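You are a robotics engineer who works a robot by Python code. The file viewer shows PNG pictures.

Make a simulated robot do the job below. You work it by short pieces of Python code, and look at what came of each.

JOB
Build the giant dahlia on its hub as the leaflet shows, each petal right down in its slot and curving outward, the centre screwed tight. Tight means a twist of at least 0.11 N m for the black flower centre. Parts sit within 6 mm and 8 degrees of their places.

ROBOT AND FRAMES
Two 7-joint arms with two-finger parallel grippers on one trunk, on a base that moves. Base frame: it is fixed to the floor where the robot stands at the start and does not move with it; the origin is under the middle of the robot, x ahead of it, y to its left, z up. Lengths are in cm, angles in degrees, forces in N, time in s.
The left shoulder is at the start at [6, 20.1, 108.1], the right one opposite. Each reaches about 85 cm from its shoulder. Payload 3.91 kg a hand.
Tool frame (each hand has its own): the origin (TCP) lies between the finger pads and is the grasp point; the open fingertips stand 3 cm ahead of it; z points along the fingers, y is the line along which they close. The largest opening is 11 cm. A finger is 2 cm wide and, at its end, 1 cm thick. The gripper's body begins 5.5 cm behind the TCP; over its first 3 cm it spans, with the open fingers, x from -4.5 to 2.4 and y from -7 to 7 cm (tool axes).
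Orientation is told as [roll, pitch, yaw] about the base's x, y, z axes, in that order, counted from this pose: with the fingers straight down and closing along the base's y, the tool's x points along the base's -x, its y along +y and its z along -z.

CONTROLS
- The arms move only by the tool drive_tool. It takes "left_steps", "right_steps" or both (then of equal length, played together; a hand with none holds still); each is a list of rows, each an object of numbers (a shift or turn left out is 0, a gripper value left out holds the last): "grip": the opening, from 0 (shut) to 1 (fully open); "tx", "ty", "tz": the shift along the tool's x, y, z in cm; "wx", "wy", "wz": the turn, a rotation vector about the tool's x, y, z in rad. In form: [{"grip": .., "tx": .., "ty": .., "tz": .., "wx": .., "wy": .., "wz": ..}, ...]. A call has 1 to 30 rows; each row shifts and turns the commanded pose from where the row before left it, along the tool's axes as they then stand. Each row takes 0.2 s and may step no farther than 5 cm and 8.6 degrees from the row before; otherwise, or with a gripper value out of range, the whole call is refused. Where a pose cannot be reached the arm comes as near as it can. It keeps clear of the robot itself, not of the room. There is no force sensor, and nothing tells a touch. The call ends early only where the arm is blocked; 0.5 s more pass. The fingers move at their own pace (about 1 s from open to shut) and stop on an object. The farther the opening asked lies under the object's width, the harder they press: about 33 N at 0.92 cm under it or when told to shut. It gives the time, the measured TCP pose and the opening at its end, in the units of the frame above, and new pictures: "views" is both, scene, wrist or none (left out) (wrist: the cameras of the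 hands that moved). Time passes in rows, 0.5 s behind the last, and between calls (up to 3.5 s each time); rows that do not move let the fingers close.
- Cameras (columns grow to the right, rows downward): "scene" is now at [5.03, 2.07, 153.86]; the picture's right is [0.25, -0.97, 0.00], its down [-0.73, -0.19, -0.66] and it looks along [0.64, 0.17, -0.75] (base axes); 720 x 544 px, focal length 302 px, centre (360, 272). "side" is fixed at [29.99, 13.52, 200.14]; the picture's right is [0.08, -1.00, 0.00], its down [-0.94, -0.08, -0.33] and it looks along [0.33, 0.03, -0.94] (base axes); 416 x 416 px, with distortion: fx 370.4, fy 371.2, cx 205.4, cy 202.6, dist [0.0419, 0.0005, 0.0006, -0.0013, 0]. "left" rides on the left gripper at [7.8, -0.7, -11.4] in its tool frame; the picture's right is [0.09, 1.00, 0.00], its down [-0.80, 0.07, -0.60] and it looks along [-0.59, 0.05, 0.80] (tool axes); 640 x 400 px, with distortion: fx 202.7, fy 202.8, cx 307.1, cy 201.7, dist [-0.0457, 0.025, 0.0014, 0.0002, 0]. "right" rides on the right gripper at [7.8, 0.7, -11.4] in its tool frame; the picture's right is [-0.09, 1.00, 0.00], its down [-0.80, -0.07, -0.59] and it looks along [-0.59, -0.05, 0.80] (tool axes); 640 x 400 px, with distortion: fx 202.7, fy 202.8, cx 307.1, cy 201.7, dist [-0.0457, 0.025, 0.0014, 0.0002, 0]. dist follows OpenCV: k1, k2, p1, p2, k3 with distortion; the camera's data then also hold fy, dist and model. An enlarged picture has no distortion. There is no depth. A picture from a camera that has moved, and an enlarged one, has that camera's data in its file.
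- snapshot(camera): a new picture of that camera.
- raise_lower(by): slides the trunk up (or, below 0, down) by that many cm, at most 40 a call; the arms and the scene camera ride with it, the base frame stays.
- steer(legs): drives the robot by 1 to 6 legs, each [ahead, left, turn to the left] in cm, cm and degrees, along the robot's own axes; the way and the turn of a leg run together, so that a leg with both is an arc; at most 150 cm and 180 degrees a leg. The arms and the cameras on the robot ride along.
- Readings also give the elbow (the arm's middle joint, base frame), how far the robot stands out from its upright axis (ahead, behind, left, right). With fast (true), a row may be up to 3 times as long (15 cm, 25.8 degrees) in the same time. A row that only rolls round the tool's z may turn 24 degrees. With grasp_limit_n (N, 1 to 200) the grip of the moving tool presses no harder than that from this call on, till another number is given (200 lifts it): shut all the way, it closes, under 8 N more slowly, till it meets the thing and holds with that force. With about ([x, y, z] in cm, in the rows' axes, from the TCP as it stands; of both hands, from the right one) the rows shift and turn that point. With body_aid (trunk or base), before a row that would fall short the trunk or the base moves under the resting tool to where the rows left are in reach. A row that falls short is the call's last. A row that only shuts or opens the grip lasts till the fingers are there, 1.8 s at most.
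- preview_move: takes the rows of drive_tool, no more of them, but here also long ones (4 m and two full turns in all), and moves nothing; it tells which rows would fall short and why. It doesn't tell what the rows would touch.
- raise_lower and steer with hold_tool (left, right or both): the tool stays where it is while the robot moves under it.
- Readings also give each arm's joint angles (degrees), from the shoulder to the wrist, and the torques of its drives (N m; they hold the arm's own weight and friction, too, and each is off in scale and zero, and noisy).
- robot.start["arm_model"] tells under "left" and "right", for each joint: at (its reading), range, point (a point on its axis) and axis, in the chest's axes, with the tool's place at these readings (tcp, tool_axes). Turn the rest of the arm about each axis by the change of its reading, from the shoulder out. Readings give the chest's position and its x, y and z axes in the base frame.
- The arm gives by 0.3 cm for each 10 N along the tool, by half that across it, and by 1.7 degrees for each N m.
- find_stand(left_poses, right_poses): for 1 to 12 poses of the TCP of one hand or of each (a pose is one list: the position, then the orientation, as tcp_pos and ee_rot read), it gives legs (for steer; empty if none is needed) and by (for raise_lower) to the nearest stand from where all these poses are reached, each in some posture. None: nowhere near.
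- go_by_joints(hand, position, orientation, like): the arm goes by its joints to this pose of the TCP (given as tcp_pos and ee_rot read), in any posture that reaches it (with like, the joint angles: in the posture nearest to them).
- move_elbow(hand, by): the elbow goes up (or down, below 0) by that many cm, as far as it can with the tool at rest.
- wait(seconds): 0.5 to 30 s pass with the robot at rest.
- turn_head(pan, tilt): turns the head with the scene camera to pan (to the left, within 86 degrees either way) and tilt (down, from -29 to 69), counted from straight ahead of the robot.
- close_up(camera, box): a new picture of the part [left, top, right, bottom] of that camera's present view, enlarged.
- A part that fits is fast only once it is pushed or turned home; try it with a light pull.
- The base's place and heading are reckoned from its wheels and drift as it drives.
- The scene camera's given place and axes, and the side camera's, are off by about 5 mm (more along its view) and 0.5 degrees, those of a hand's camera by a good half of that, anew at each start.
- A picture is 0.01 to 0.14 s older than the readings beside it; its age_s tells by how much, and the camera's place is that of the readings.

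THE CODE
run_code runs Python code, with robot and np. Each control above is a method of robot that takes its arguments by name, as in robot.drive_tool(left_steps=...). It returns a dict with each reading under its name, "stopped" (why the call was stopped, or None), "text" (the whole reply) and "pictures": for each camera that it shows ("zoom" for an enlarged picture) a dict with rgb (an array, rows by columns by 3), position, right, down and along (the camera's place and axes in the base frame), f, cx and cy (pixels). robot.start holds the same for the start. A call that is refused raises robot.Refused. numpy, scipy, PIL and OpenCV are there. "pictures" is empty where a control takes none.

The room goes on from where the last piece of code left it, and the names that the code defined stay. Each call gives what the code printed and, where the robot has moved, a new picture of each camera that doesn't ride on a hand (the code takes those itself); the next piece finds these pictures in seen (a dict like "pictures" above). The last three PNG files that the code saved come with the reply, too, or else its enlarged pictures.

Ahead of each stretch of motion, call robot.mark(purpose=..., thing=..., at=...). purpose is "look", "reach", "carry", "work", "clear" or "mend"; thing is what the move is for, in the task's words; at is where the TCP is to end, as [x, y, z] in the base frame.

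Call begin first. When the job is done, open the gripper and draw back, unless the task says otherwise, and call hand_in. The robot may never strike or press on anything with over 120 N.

Request:
begin()

```text
The code runs in /workdir/runs/start0.
time_s: 0.0
left_tcp_pos: [43.94, 26.27, 113.77]
left_ee_rot: [0.0, 0.2, 0.0]
left_opening: 11.01
left_joint angles: [-6.3, 12.6, -1.5, 89.0, -19.9, 80.7, 8.4]
left_joint torques: [-2.75, -6.47, 2.33, -6.03, 0.03, 0.08, 0.0]
left_elbow: [13.37, 30.68, 139.41]
right_tcp_pos: [36.68, -8.65, 108.37]
right_ee_rot: [0.0, 0.1, 0.0]
right_opening: 11.0
right_joint angles: [-27.5, 15.7, 3.3, 107.1, -19.4, 69.0, 39.7]
right_joint torques: [-2.94, -6.9, 2.74, -5.81, -0.09, -0.07, 0.06]
right_elbow: [13.89, -27.01, 140.11]
trunk travel left (down, up): [-52.5, 6.5]
robot x, y, heading: [-0.19, 0.02, 0.1]
stands out: [48.4, 28.7, 37.2, 34.4]
chest position: [0.17, 0.09, 108.16]
chest axes: [[1.0, 0.0, -0.0015], [0.0, 1.0, -0.0003], [0.0015, 0.0003, 1.0]]
head pan, tilt: [14.5, 48.6]
at 0 s; pictures: scene, side
```

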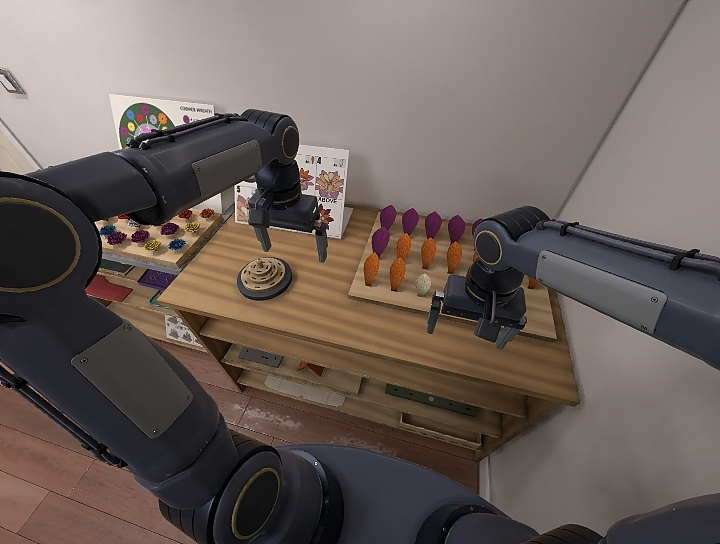

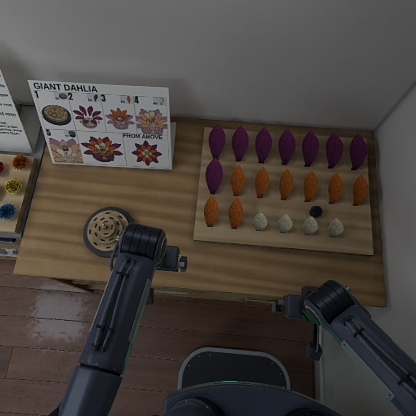

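```python
from PIL import Image
import cv2
def save(p,name):
    Image.fromarray(p['rgb'] if isinstance(p,dict) else p).save(name)
print(robot.start.keys())
print(robot.start['arm_model'])
r=robot.close_up(camera='side',box=[20,70,180,180]); save(r['pictures']['zoom'],'a.png'); print(r['text']); print({k:v for k,v in r['pictures']['zoom'].items() if k!='rgb'}, r['pictures']['zoom']['rgb'].shape)
r=robot.close_up(camera='side',box=[190,110,385,265]); save(r['pictures']['zoom'],'b.png')
r=robot.close_up(camera='scene',box=[225,240,305,310]); save(r['pictures']['zoom'],'c.png')
```

```text
dict_keys(['stopped', 'text', 'time_s', 'left_tcp_pos', 'left_ee_rot', 'left_opening', 'left_joint angles', 'left_joint torques', 'left_elbow', 'right_tcp_pos', 'right_ee_rot', 'right_opening', 'right_joint angles', 'right_joint torques', 'right_elbow', 'trunk travel left (down, up)', 'robot x, y, heading', 'stands out', 'chest position', 'chest axes', 'head pan, tilt', 'pictures', 'arm_model'])
{'left': {'at': [-6.26, 12.55, -1.49, 89.04, -19.93, 80.71, 8.44], 'range': [[-129.0, 129.0], [-84.0, 118.0], [-147.0, 147.0], [2.0, 152.0], [-164.0, 164.0], [-115.0, 115.0], [-172.0, 172.0]], 'point': [[5.86, 14.59, -15.08], [5.84, 20.1, 0.04], [8.02, 23.27, 9.42], [13.09, 30.65, 31.32], [22.84, 29.21, 29.73], [43.56, 26.13, 26.34], [43.58, 26.13, 19.34]], 'axis': [[-0.0014, 0.3426, 0.9395], [0.1096, 0.9339, -0.3404], [-0.2146, -0.3121, -0.9255], [0.0843, 0.9381, -0.3359], [-0.9765, 0.1449, 0.1596], [0.1469, 0.9892, 0.0007], [-0.002, -0.0004, 1.0]], 'slides': [False, False, False, False, False, False, False], 'tcp': [43.6, 26.14, 5.84], 'tool_axes': [[-1.0, 0.0, -0.002], [0.0, 1.0, 0.0004], [0.002, 0.0004, -1.0]]}, 'right': {'at': [-27.54, 15.73, 3.35, 107.08, -19.37, 68.96, 39.71], 'range': [[-129.0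, 129.0], [-84.0, 118.0], [-147.0, 147.0], [2.0, 152.0], [-164.0, 164.0], [-115.0, 115.0], [-172.0, 172.0]], 'point': [[5.86, -14.65, -15.09], [5.84, -20.18, 0.02], [8.26, -22.33, 9.63], [13.92, -27.37, 32.05], [21.09, -21.41, 28.48], [36.34, -8.75, 20.9], [36.35, -8.75, 13.9]], 'axis': [[0.0014, 0.3432, -0.9393], [-0.4628, 0.8329, 0.3037], [0.239, -0.2127, 0.9475], [-0.5119, 0.8016, 0.309], [0.7186, 0.5966, -0.3573], [-0.639, 0.7692, -0.0009], [0.0019, 0.0004, -1.0]], 'slides': [False, False, False, False, False, False, False], 'tcp': [36.38, -8.74, 0.4], 'tool_axes': [[-1.0, -0.0001, -0.0019], [-0.0001, 1.0, 0.0004], [0.0019, 0.0004, -1.0]]}}
2.63 times; it has an f, cx and cy of its own
{'position': array([ 29.99,  13.52, 200.14]), 'right': array([ 0.0839, -0.9965,  0.    ]), 'down': array([-0.9417, -0.0793, -0.327 ]), 'along': array([ 0.3258,  0.0274, -0.945 ]), 'f': 975.5, 'cx': 482.1, 'cy': 410.7, 'age_s': 0.118} (416, 416, 3)
at 0 s; pictures: a.png, b.png, c.png
```

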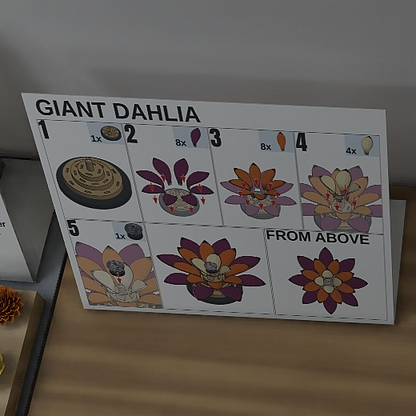

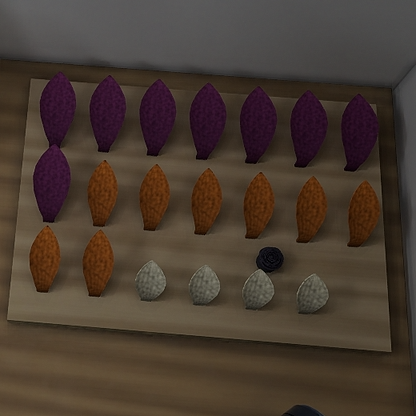

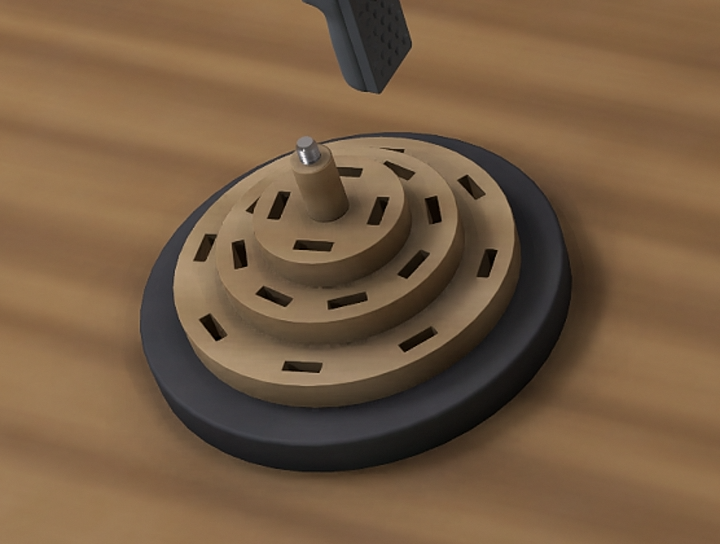

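```python
def zoom(cam,box,name=None,scale=1):
    r=robot.close_up(camera=cam,box=[int(round(b)) for b in box]); p=r['pictures']['zoom']
    if name:
        im=p['rgb']
        if scale!=1: im=cv2.resize(im,None,fx=scale,fy=scale,interpolation=cv2.INTER_CUBIC)
        save(im,name)
    return p
zoom('side',[30,88,102,140],'a.png',2)
zoom('side',[98,88,170,140],'b.png',2)
zoom('side',[45,120,165,172],'c.png',2.5)
```

```text
at 0 s; pictures: a.png, b.png, c.png
```

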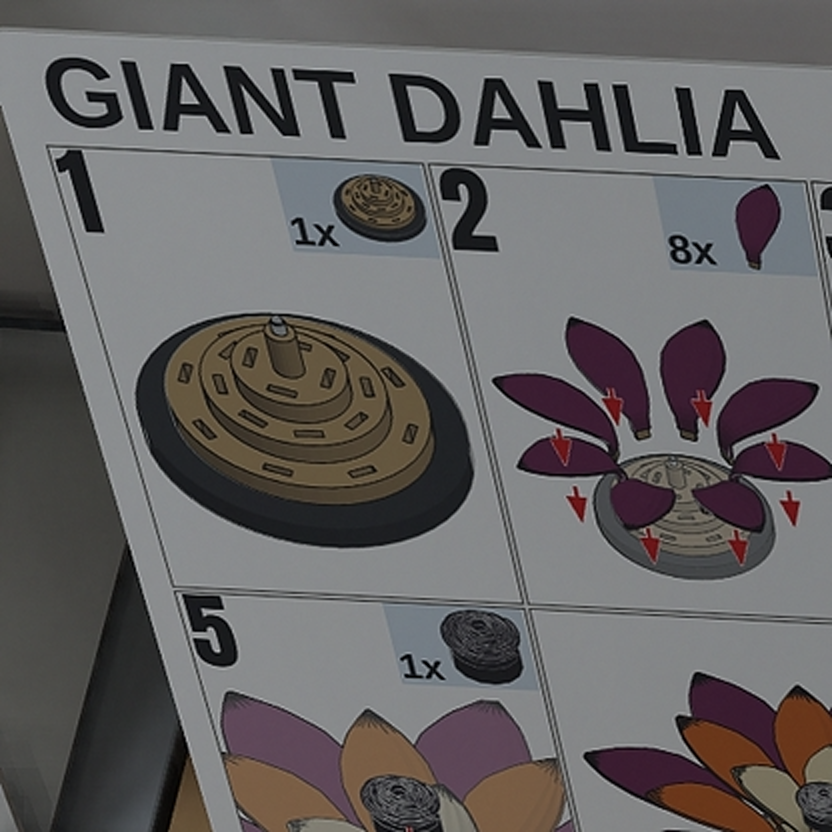

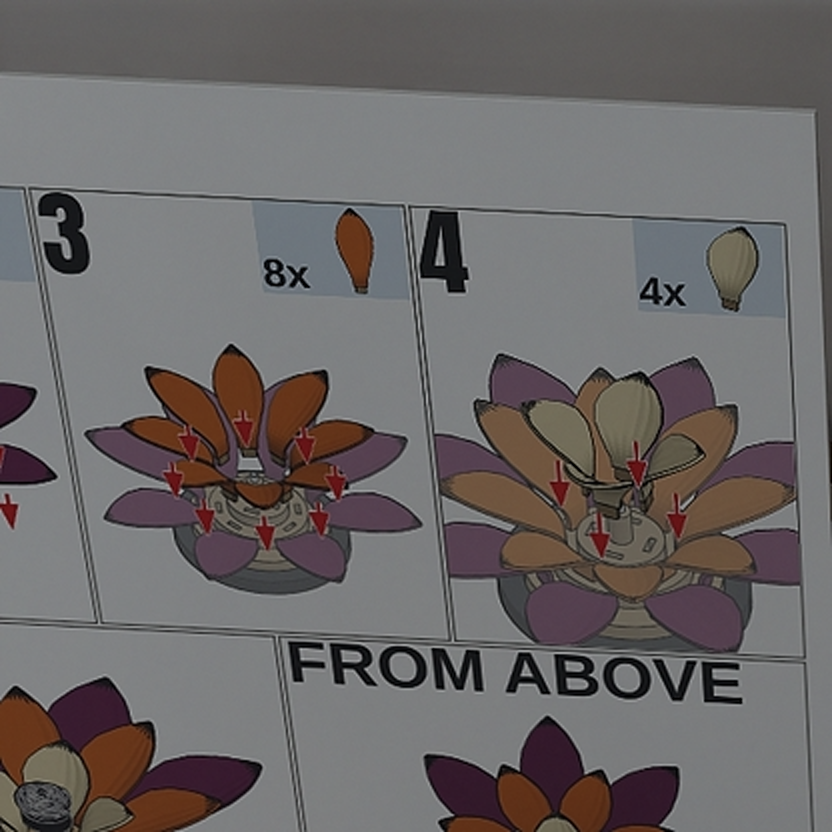

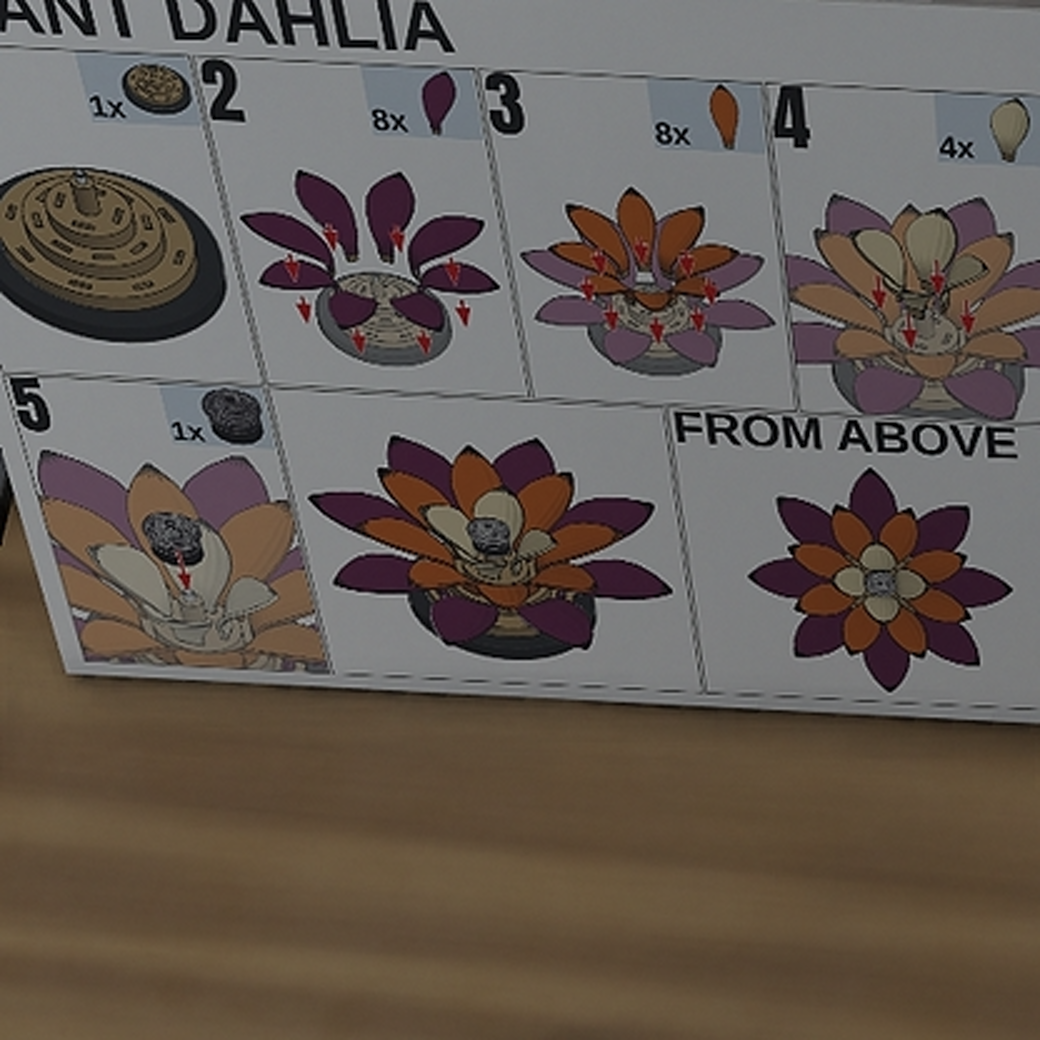

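```python
L0=robot.snapshot(camera='left')['pictures']['left']; R0=robot.snapshot(camera='right')['pictures']['right']
save(cv2.resize(L0['rgb'],None,fx=2,fy=2,interpolation=cv2.INTER_CUBIC),'a.png');save(cv2.resize(R0['rgb'],None,fx=2,fy=2,interpolation=cv2.INTER_CUBIC),'b.png')
print({k:v for k,v in L0.items() if k!='rgb'});print({k:v for k,v in R0.items() if k!='rgb'})
zoom('scene',[345,190,505,320],'c.png',1.5)
```

```text
{'position': array([ 36.23,  25.52, 125.08]), 'right': array([-8.86e-02,  9.96e-01, -6.00e-04]), 'down': array([0.8015, 0.0717, 0.5937]), 'along': array([ 0.5914,  0.0521, -0.8047]), 'f': 202.7, 'cx': 307.1, 'cy': 201.7, 'fy': 202.8, 'dist': array([-0.0457,  0.025 ,  0.0014,  0.0002,  0.    ]), 'model': 'radial', 'age_s': 0.119}
{'position': array([ 28.87,  -8.  , 119.63]), 'right': array([ 0.0873,  0.9962, -0.0013]), 'down': array([ 0.8015, -0.0694,  0.5938]), 'along': array([ 0.5915, -0.0528, -0.8045]), 'f': 202.7, 'cx': 307.1, 'cy': 201.7, 'fy': 202.8, 'dist': array([-0.0457,  0.025 ,  0.0014,  0.0002,  0.    ]), 'model': 'radial', 'age_s': 0.106}
at 0 s; pictures: a.png, b.png, c.png
```

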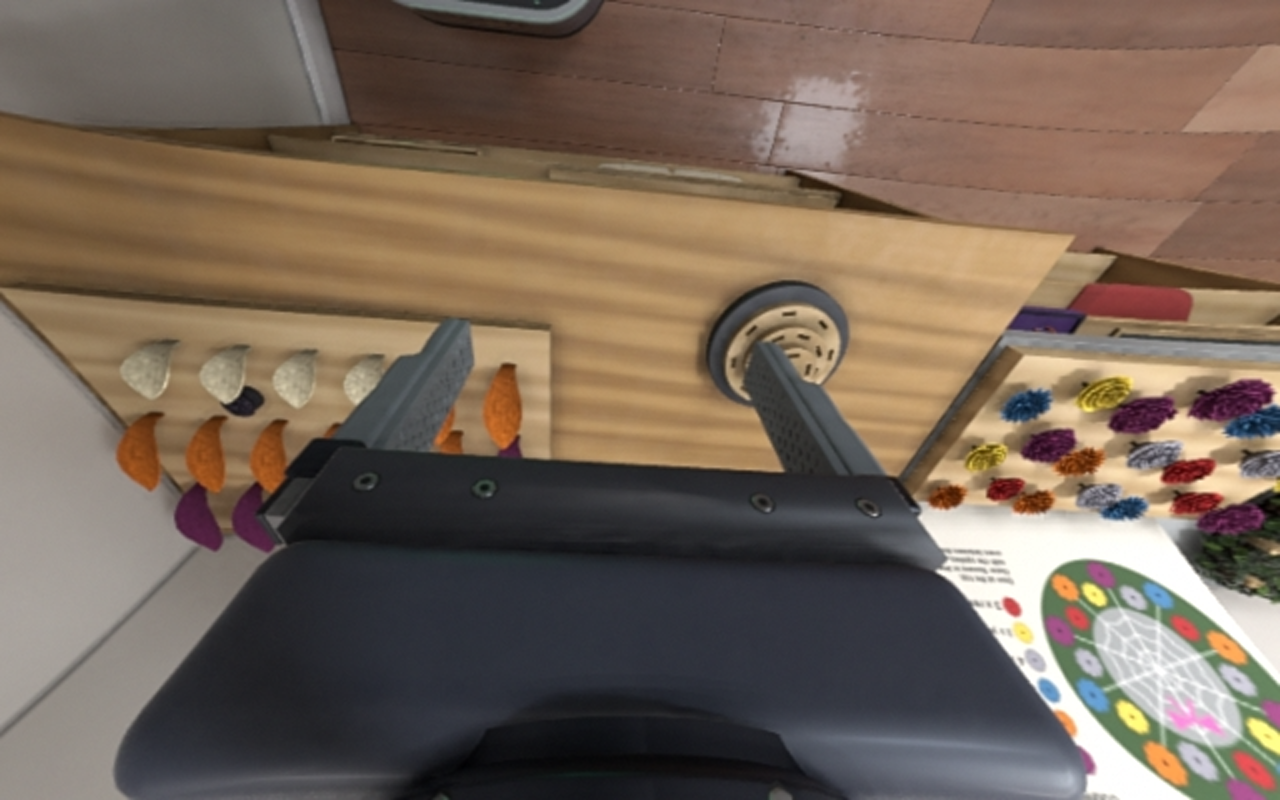

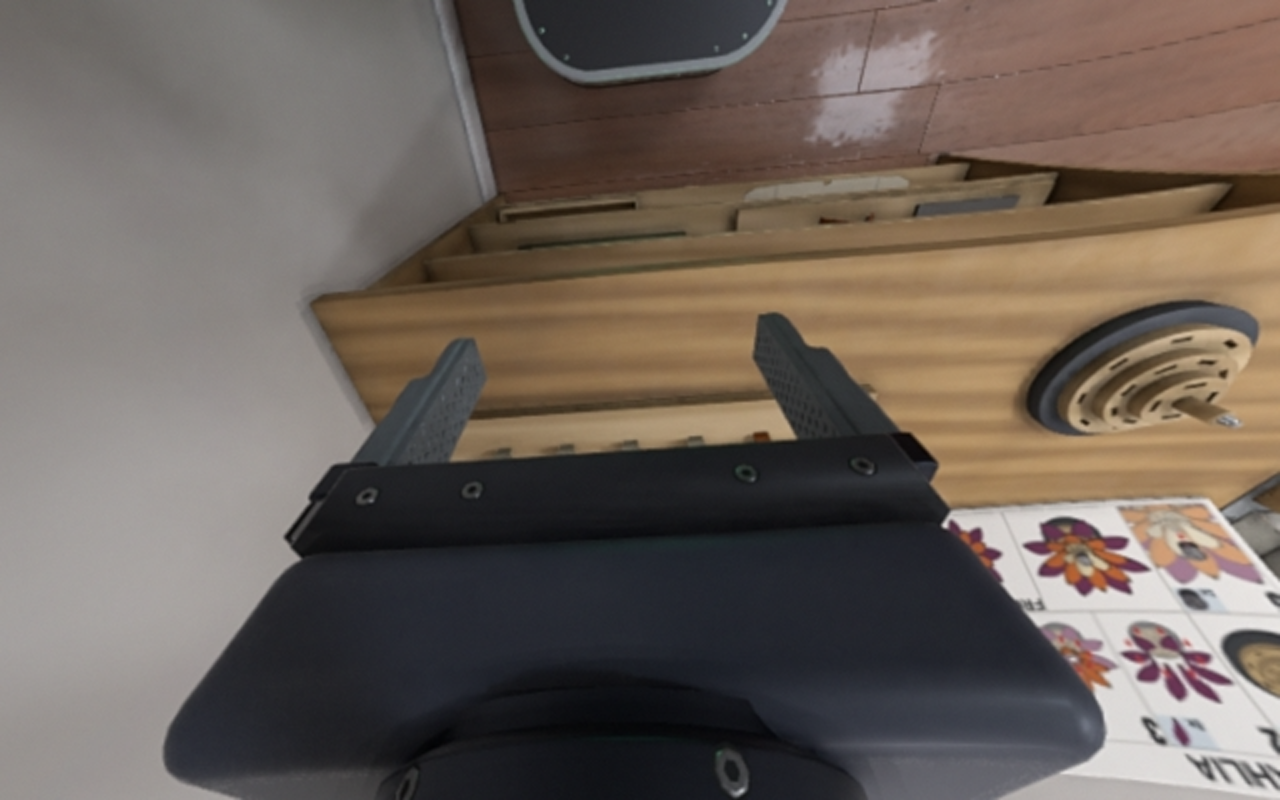

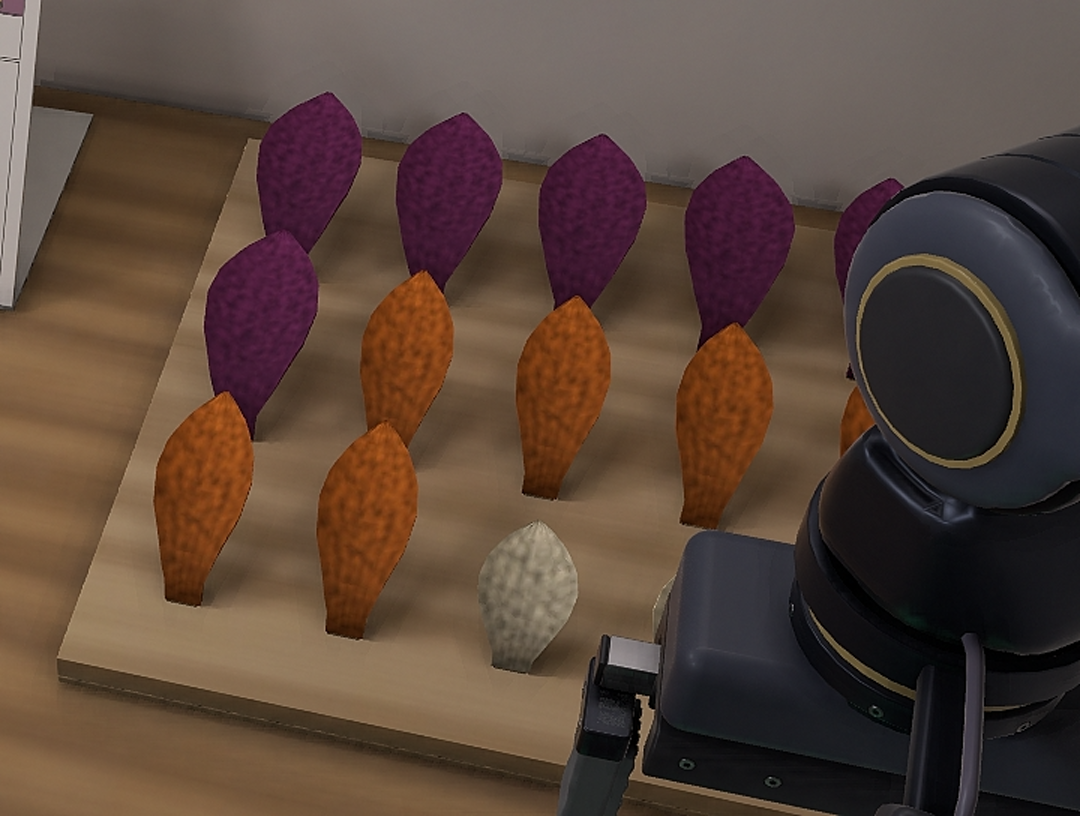

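```python
Z={}
Z['sc_hub']=zoom('scene',[230,245,300,305],'a.png',1.5)
Z['l_hub']=zoom('left',[345,132,435,212],'b.png',1.5)
Z['r_hub']=zoom('right',[505,140,640,230],'c.png',1.5)
for k,p in Z.items(): print(k,p['rgb'].shape,{kk:v for kk,v in p.items() if kk!='rgb'})
```

```text
sc_hub (544, 720, 3) {'position': array([  5.03,   2.07, 153.86]), 'right': array([ 0.2508, -0.968 ,  0.    ]), 'down': array([-0.7269, -0.1883, -0.6605]), 'along': array([ 0.6393,  0.1656, -0.7509]), 'f': 2741.8, 'cx': 1221.3, 'cy': 244.8, 'age_s': 0.122}
l_hub (397, 640, 3) {'position': array([ 36.23,  25.52, 125.08]), 'right': array([-8.86e-02,  9.96e-01, -6.00e-04]), 'down': array([0.8015, 0.0717, 0.5937]), 'along': array([ 0.5914,  0.0521, -0.8047]), 'f': 988.8, 'cx': -90.1, 'cy': 346.5, 'age_s': 0.119}
r_hub (397, 640, 3) {'position': array([ 28.87,  -8.  , 119.63]), 'right': array([ 0.0873,  0.9962, -0.0013]), 'down': array([ 0.8015, -0.0694,  0.5938]), 'along': array([ 0.5915, -0.0528, -0.8045]), 'f': 876.0, 'cx': -806.5, 'cy': 273.4, 'age_s': 0.106}
at 0 s; pictures: a.png, b.png, c.png
```

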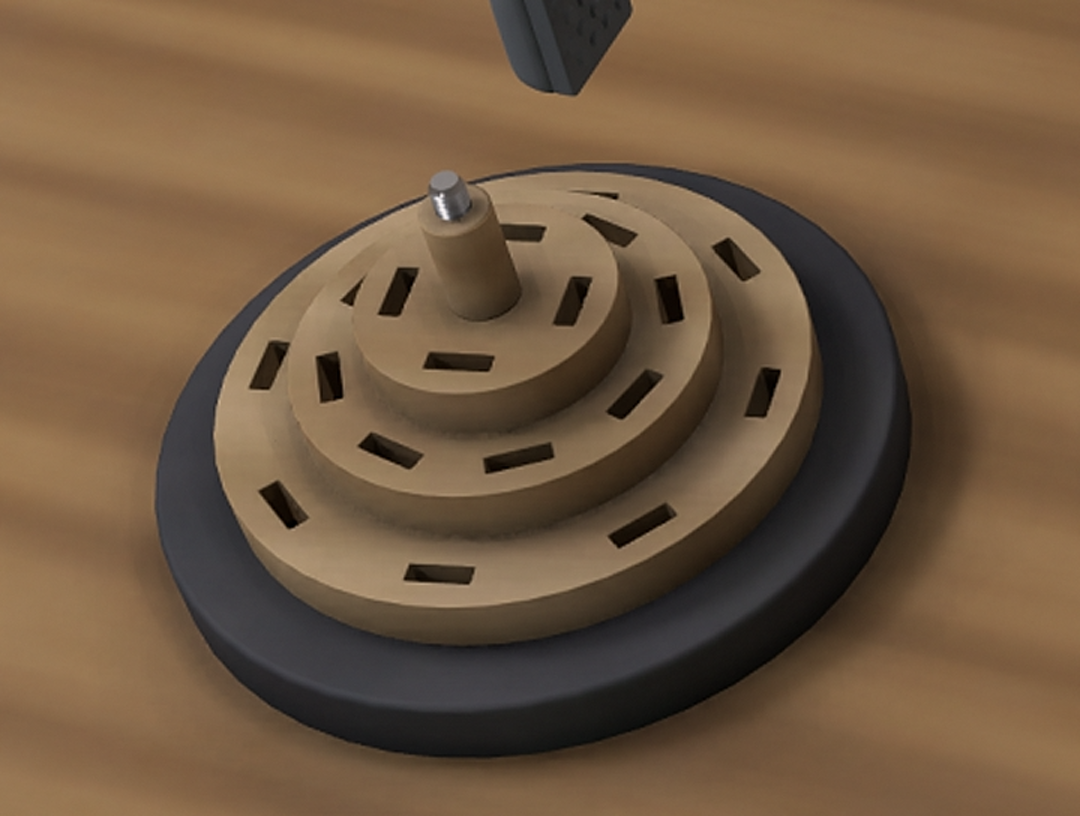

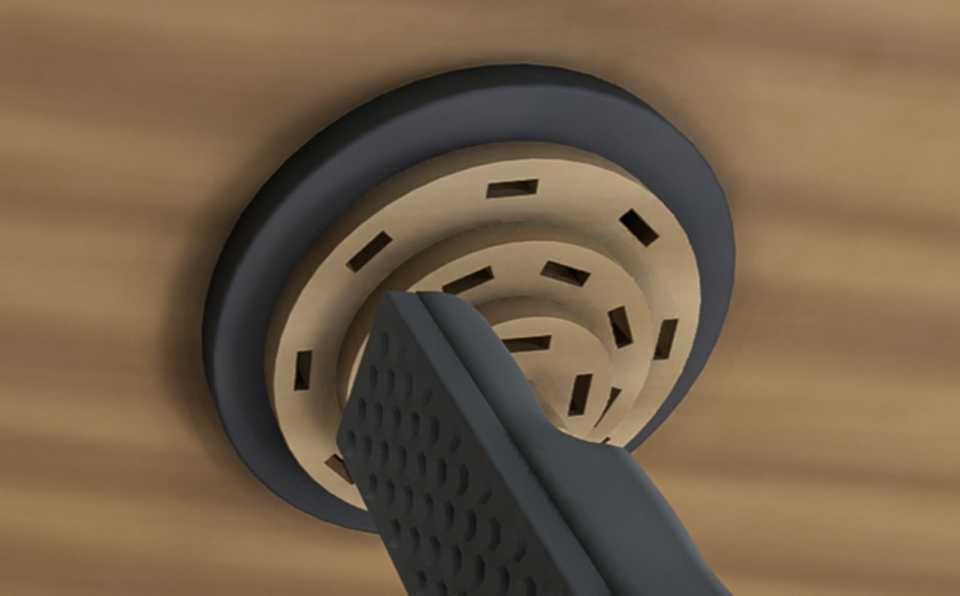

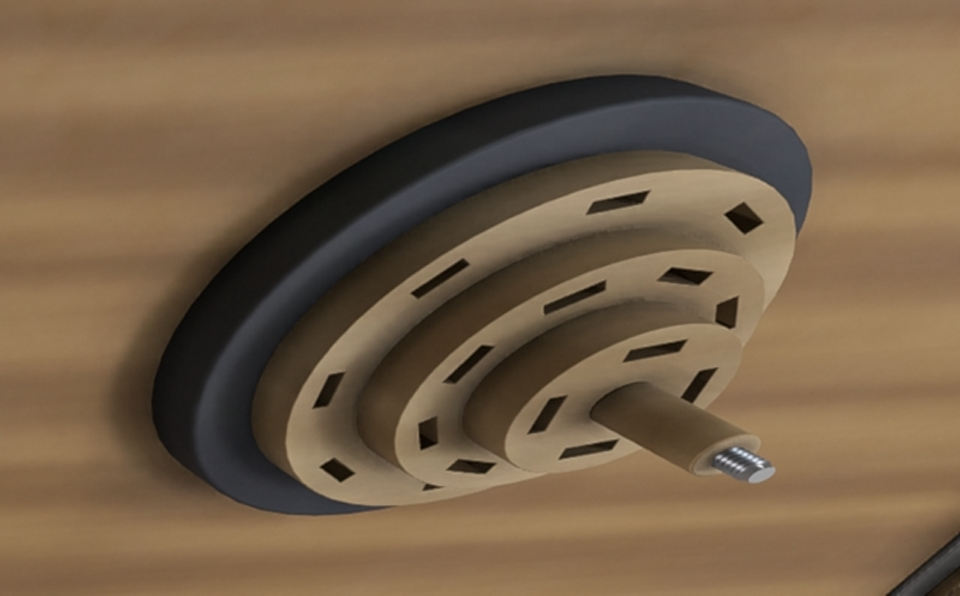

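```python
Z['sd_hub']=zoom('side',[75,198,145,268],'a.png',2.5)
Z['l_pet']=zoom('left',[50,160,180,280],'b.png',2)
Z['sd_pet']=zoom('side',[245,185,355,250],'c.png',2.5)
for k,p in Z.items(): print(k,p['rgb'].shape,{kk:v for kk,v in p.items() if kk in('f','cx','cy')})
```

```text
sc_hub (544, 720, 3) {'f': 2741.8, 'cx': 1221.3, 'cy': 244.8}
l_hub (397, 640, 3) {'f': 988.8, 'cx': -90.1, 'cy': 346.5}
r_hub (397, 640, 3) {'f': 876.0, 'cx': -806.5, 'cy': 273.4}
sd_hub (416, 416, 3) {'f': 2211.6, 'cx': 774.4, 'cy': 27.4}
l_pet (397, 640, 3) {'f': 657.5, 'cx': 949.5, 'cy': 139.0}
sd_pet (416, 416, 3) {'f': 1410.5, 'cx': -150.8, 'cy': 151.3}
at 0 s; pictures: a.png, b.png, c.png
```

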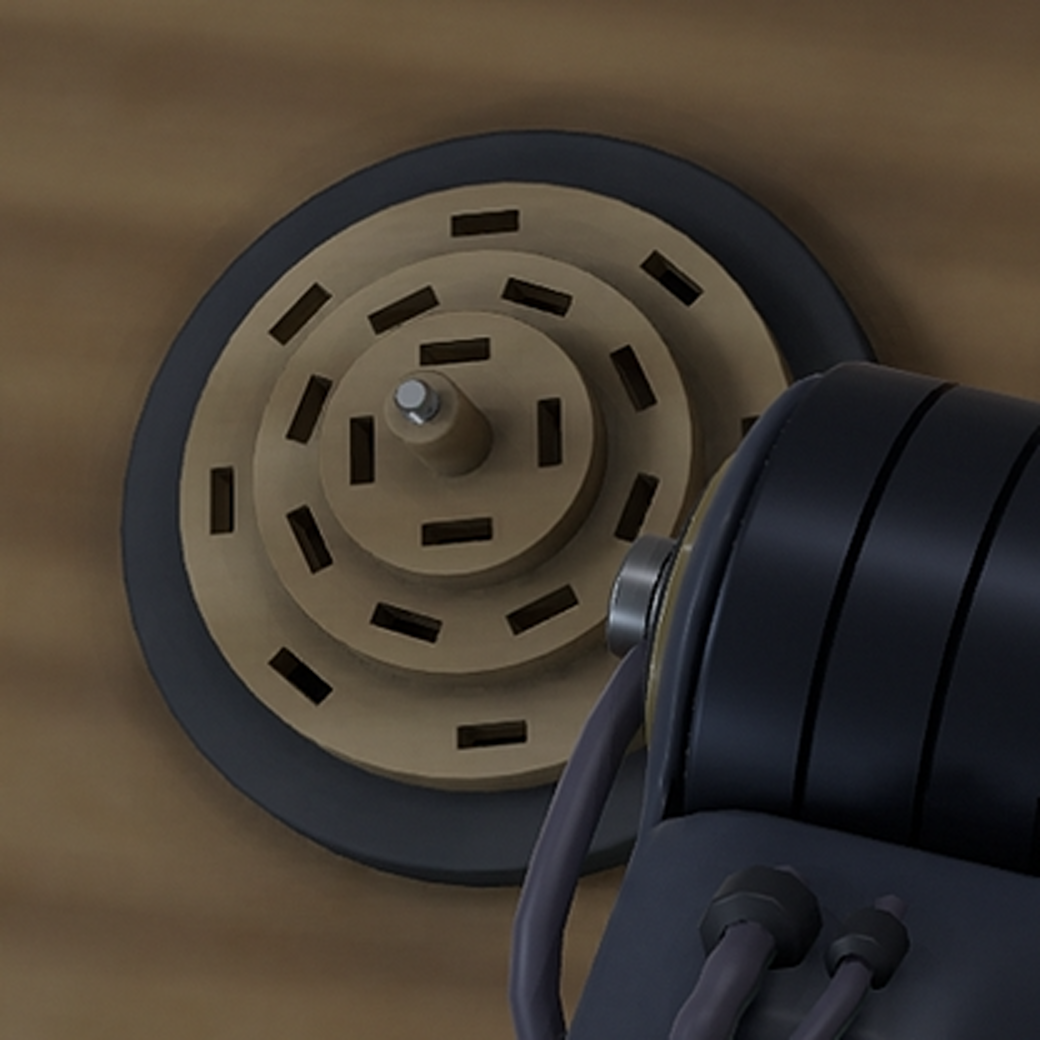

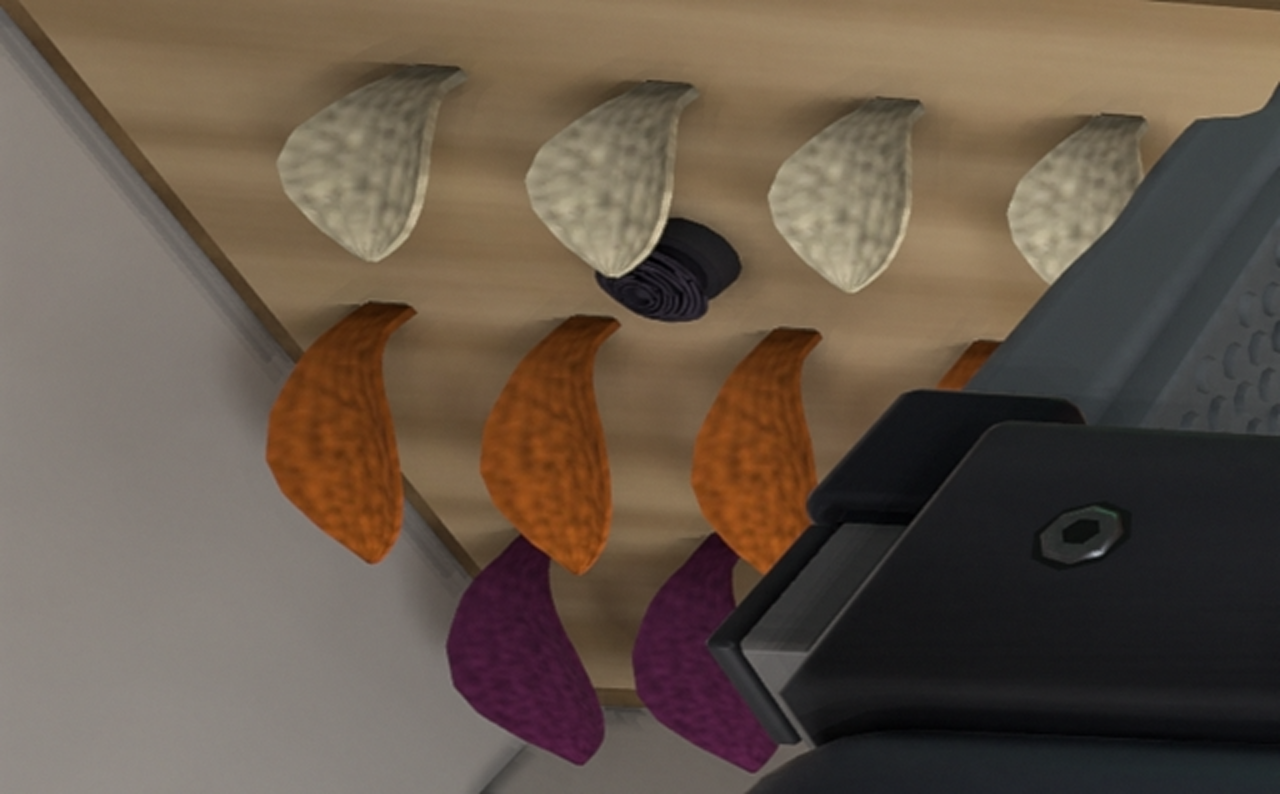

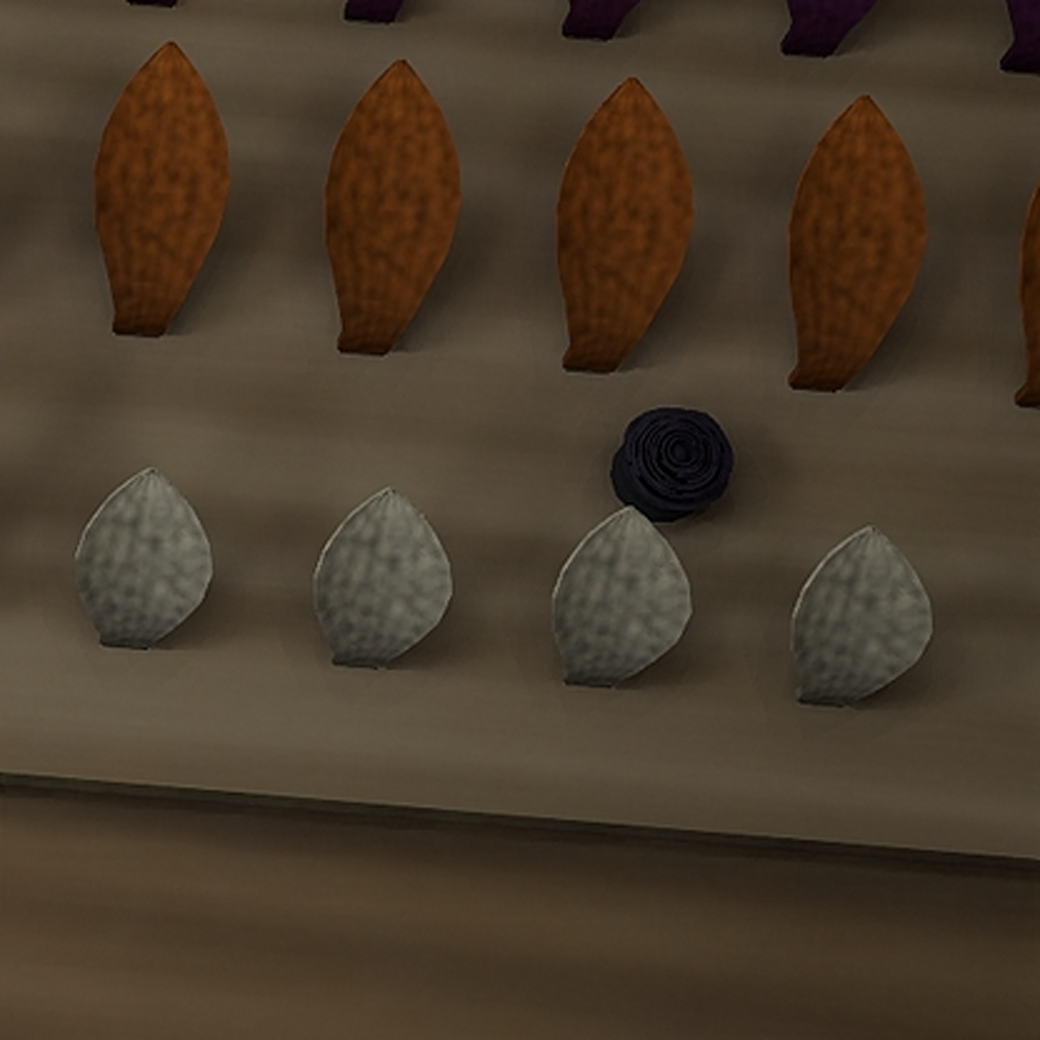

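```python
from scipy.optimize import least_squares
from scipy.spatial.transform import Rotation as Rot
np.set_printoptions(precision=2,suppress=True,linewidth=160)
def camR(p):
    M=np.array([p['right'],p['down'],p['along']],float); U,S,Vt=np.linalg.svd(M); return U@Vt
def proj(p,X,d=None):
    X=np.atleast_2d(np.array(X,float)); R=camR(p); c=np.array(p['position'],float)
    if d is not None:
        c=c+R.T@d[:3]; R=Rot.from_rotvec(d[3:6]).as_matrix()@R
    Y=(X-c)@R.T; x=Y[:,0]/Y[:,2]; y=Y[:,1]/Y[:,2]
    if 'dist' in p and p['dist'] is not None:
        k1,k2,p1,p2,k3=p['dist']; r2=x*x+y*y; k=1+k1*r2+k2*r2*r2+k3*r2**3
        x,y=x*k+2*p1*x*y+p2*(r2+2*x*x), y*k+p1*(r2+2*y*y)+2*p2*x*y
    return np.c_[p['cx']+p['f']*x,p['cy']+p.get('fy',p['f'])*y]
def ray(p,uv,d=None):
    R=camR(p); c=np.array(p['position'],float)
    if d is not None:
        c=c+R.T@d[:3]; R=Rot.from_rotvec(d[3:6]).as_matrix()@R
    if 'dist' in p and p['dist'] is not None:
        K=np.array([[p['f'],0,p['cx']],[0,p.get('fy',p['f']),p['cy']],[0,0,1]])
        x,y=cv2.undistortPoints(np.array([[uv]],float),K,np.array(p['dist'],float))[0,0]
    else: x=(uv[0]-p['cx'])/p['f']; y=(uv[1]-p['cy'])/p['f']
    v=R.T@np.array([x,y,1.]); return c,v/np.linalg.norm(v)
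def onz(p,uv,z,d=None):
    c,v=ray(p,uv,d); return c+v*(z-c[2])/v[2]
def tri(rs):
    A=np.zeros((3,3));b=np.zeros(3)
    for c,v in rs:
        M=np.eye(3)-np.outer(v,v);A+=M;b+=M@c
    X=np.linalg.solve(A,b)
    return X,[float(np.linalg.norm(np.cross(X-c,v))) for c,v in rs]
def us(uv,s): return (np.array(uv,float)+.5)/s-.5
print(tri([ray(Z['sc_hub'],us((443,181),1.5)),ray(Z['sd_hub'],us((410,394),2.5)),ray(Z['r_hub'],us((762,475),1.5))]))
print(tri([ray(Z['sc_hub'],us((439,574),1.5)),ray(Z['sd_hub'],us((491,734),2.5)),ray(Z['r_hub'],us((618,202),1.5)),ray(Z['l_hub'],us((512,188),1.5))]))
# ring,k : angle = phase + k*45 (ring0), +22.5 (ring1), k*90 (ring2); k=0 far (+x), ccw
obs={'sc_hub':(1.5,{(2,2):(459,362),(2,3):(572,301),(2,1):(398,291),(1,3):(390,451),(1,4):(518,458),(1,5):(635,394),(1,6):(668,299),(1,7):(610,230),(1,2):(329,377),(0,3):(283,505),(0,4):(439,574),(0,5):(643,525),(0,6):(763,392),(0,7):(737,259),(0,2):(269,365),'top':(443,181)}),
'sd_hub':(2.5,{(2,0):(454,351),(2,2):(457,531),(2,1):(362,450),(2,3):(549,432),(1,0):(403,309),(1,7):(537,296),(1,6):(633,377),(1,5):(636,508),(1,4):(543,609),(1,3):(406,622),(1,2):(310,538),(1,1):(309,409),(0,0):(485,223),(0,7):(672,278),(0,4):(491,734),(0,3):(301,675),(0,2):(222,500),(0,1):(300,313),'top':(410,394)}),
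'l_hub':(1.5,{(0,4):(512,188),(0,5):(369,251),(0,6):(303,370),(0,3):(639,227),(0,2):(666,339),(1,3):(565,273),(1,2):(621,327),(2,1):(580,394)}),
'r_hub':(1.5,{'top':(762,475),(0,4):(618,202),(0,3):(744,218),(0,5):(440,277),(0,6):(328,390),(0,7):(337,470),(1,3):(686,276),(1,4):(574,297),(1,5):(467,364),(1,6):(428,433),(1,7):(469,466),(1,2):(727,313),(2,2):(655,350),(2,3):(547,414),(2,0):(588,449),(2,1):(700,387)})}
def slot_ang(h,key):
    g,k=key; return h[2]+[45*k,22.5+45*k,90*k][g]
def slot_pt(h,key):
    if key=='top': return np.array([h[0],h[1],h[9]])
    g,k=key; a=np.radians(slot_ang(h,key)); return np.array([h[0]+h[3+g]*np.cos(a),h[1]+h[3+g]*np.sin(a),h[6+g]])
names=list(obs)
sig={'sc_hub':(.5,.5),'sd_hub':(.5,.5),'l_hub':(.28,.28),'r_hub':(.28,.28)}
def res(x):
    h=x[:10]; out=[]
    for i,n in enumerate(names):
        d=x[10+6*i:16+6*i]; s,o=obs[n]
        for key,uv in o.items(): out+=list((proj(Z[n],slot_pt(h,key),d)[0]-us(uv,s))/0.7)
        out+=list(d[:3]/sig[n][0]*1.5)+list(np.degrees(d[3:])/sig[n][1]*1.5)
    return np.array(out)
x0=np.r_[48,37,5,5.5,3.7,2,89,90,91,96,np.zeros(24)]
s=least_squares(res,x0); print(s.x[:10]); print(np.sqrt(np.mean(s.fun**2)))
cov=np.linalg.inv(s.jac.T@s.jac); print(np.sqrt(np.diag(cov))[:10])
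for i,n in enumerate(names): print(n,s.x[10+6*i:13+6*i],np.degrees(s.x[13+6*i:16+6*i]))
H=s.x[:10].copy(); D={c:s.x[10+6*i:16+6*i].copy() for i,c in enumerate(['scene','side','left','right'])}
```

```text
(array([58.27, 47.58, 89.22]), [0.5549635477586031, 0.24995934835192646, 0.3437352035618195])
(array([52.73, 46.64, 82.66]), [0.669479923234444, 0.10704168126648955, 0.29533237599021145, 0.37309683747163497])
[58.48 47.81 10.43  5.81  3.81  2.02 82.97 84.37 85.79 89.49]
0.6182065770662901
[0.22 0.25 0.14 0.03 0.02 0.01 0.3  0.29 0.29 0.27]
sc_hub [ 0.14 -0.13  0.38] [-0.51  0.4   0.11]
sd_hub [ 0.11 -0.07 -0.2 ] [-0.01  0.06 -0.06]
l_hub [ 0.06 -0.12 -0.09] [-0.13 -0.05 -0.15]
r_hub [0.01 0.02 0.02] [-0.12 -0.01 -0.12]
at 0 s; pictures: none, as the robot has not moved
```

```python
Z['sd_A']=zoom('side',[195,118,290,213],'a.png',2.5)
Z['sd_B']=zoom('side',[285,125,380,220],'b.png',2.5)
Z['sd_C']=zoom('side',[190,165,285,260],'c.png',2.5)
```

```text
at 0 s; pictures: a.png, b.png, c.png
```

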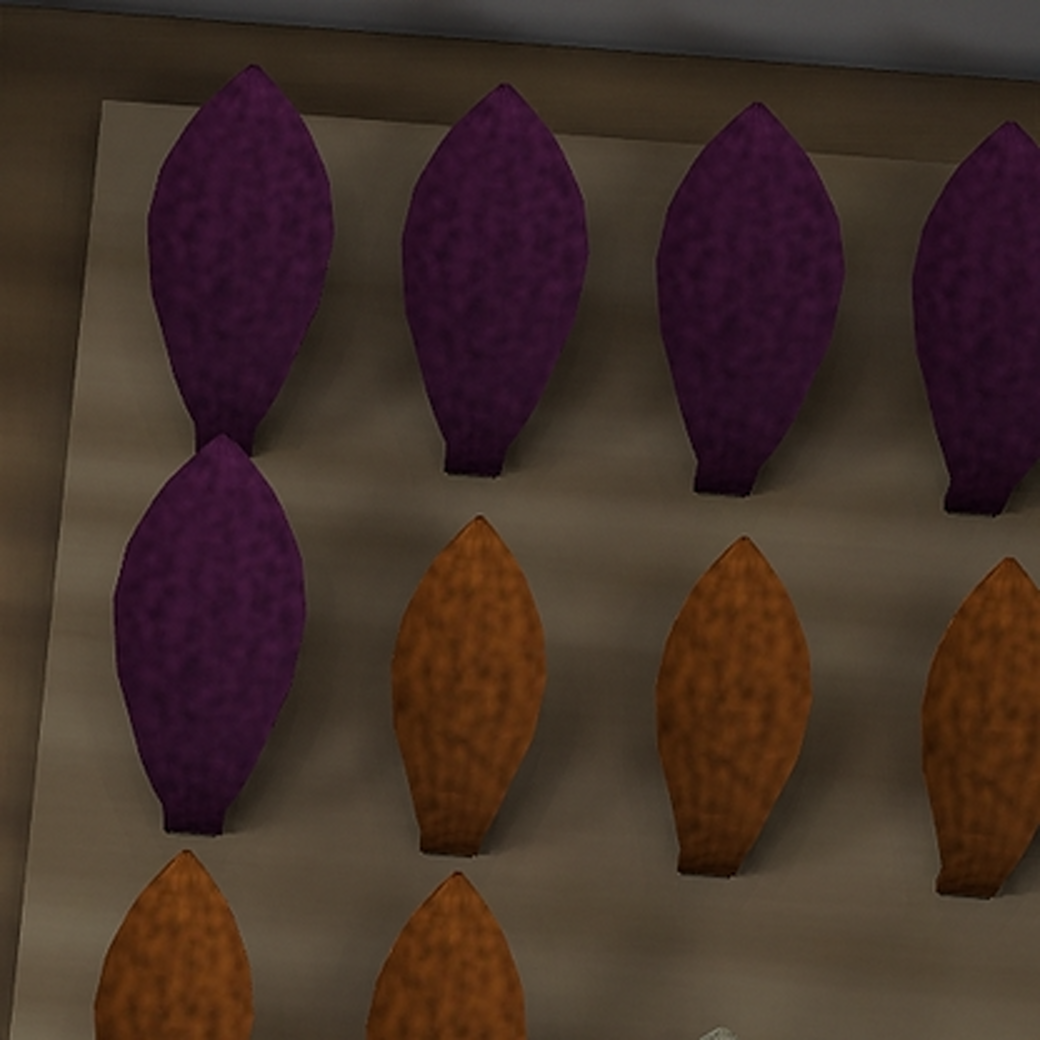

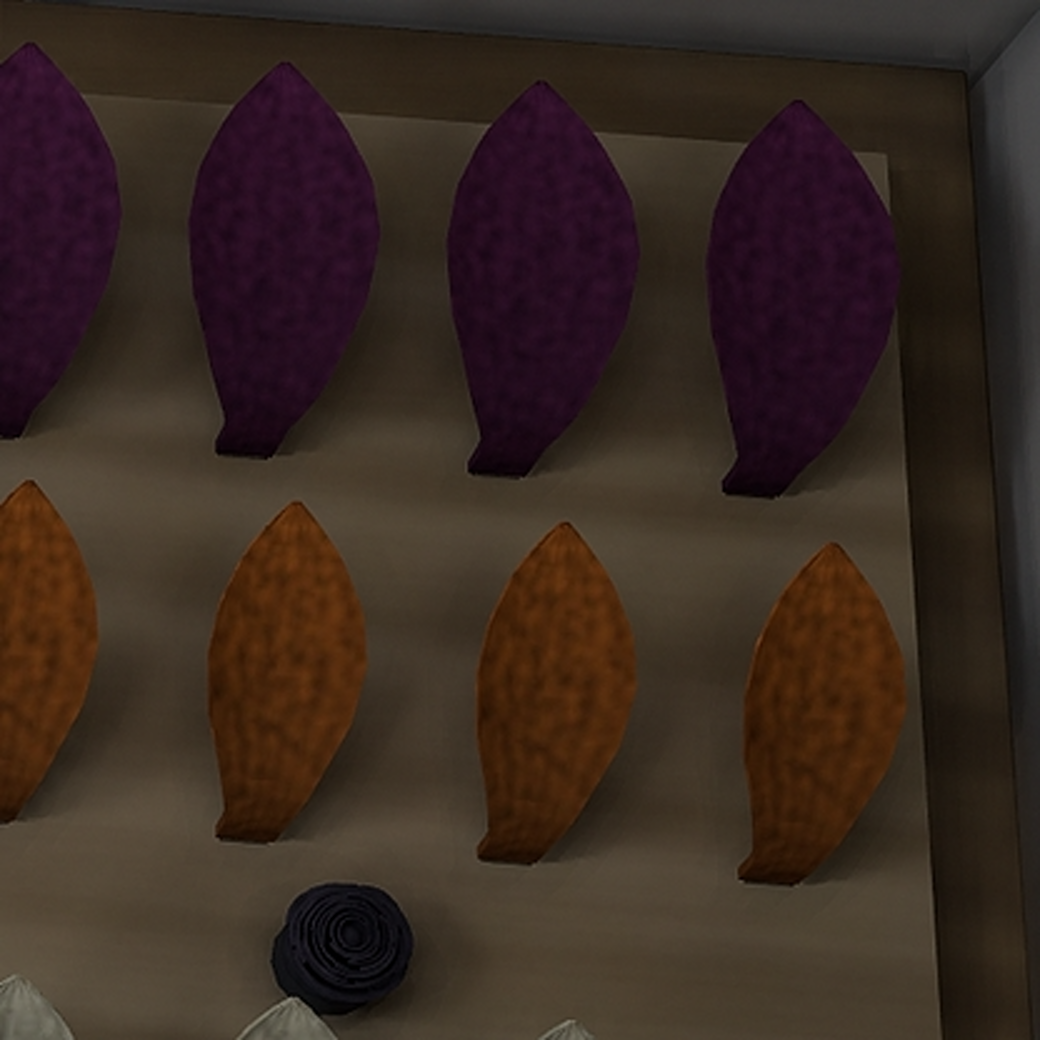

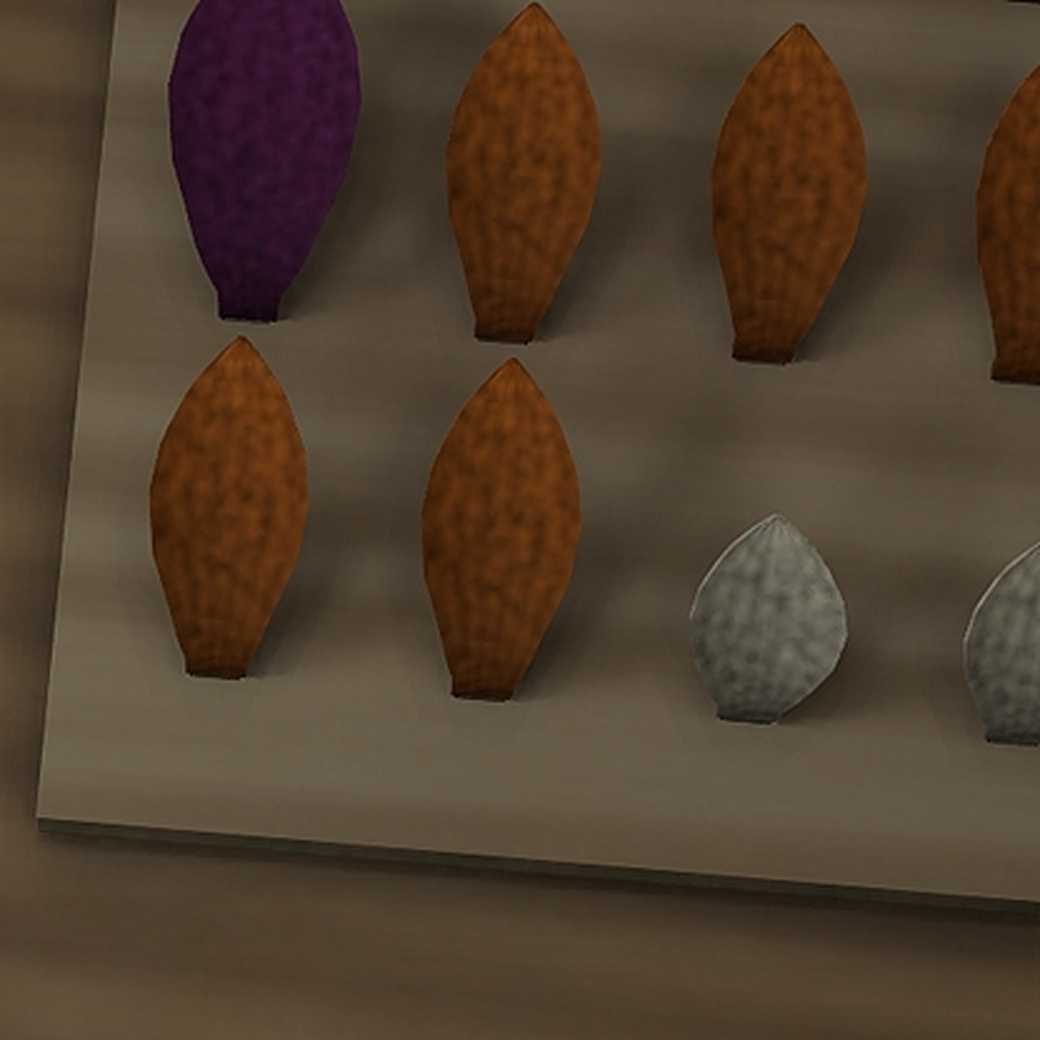

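```python
Z['sc_A']=zoom('scene',[345,225,445,305],'a.png',1.6)
Z['sc_B']=zoom('scene',[365,195,485,275],'b.png',1.6)
Z['l_B']=zoom('left',[205,150,295,235],'c.png',2)
```

```text
at 0 s; pictures: a.png, b.png, c.png
```

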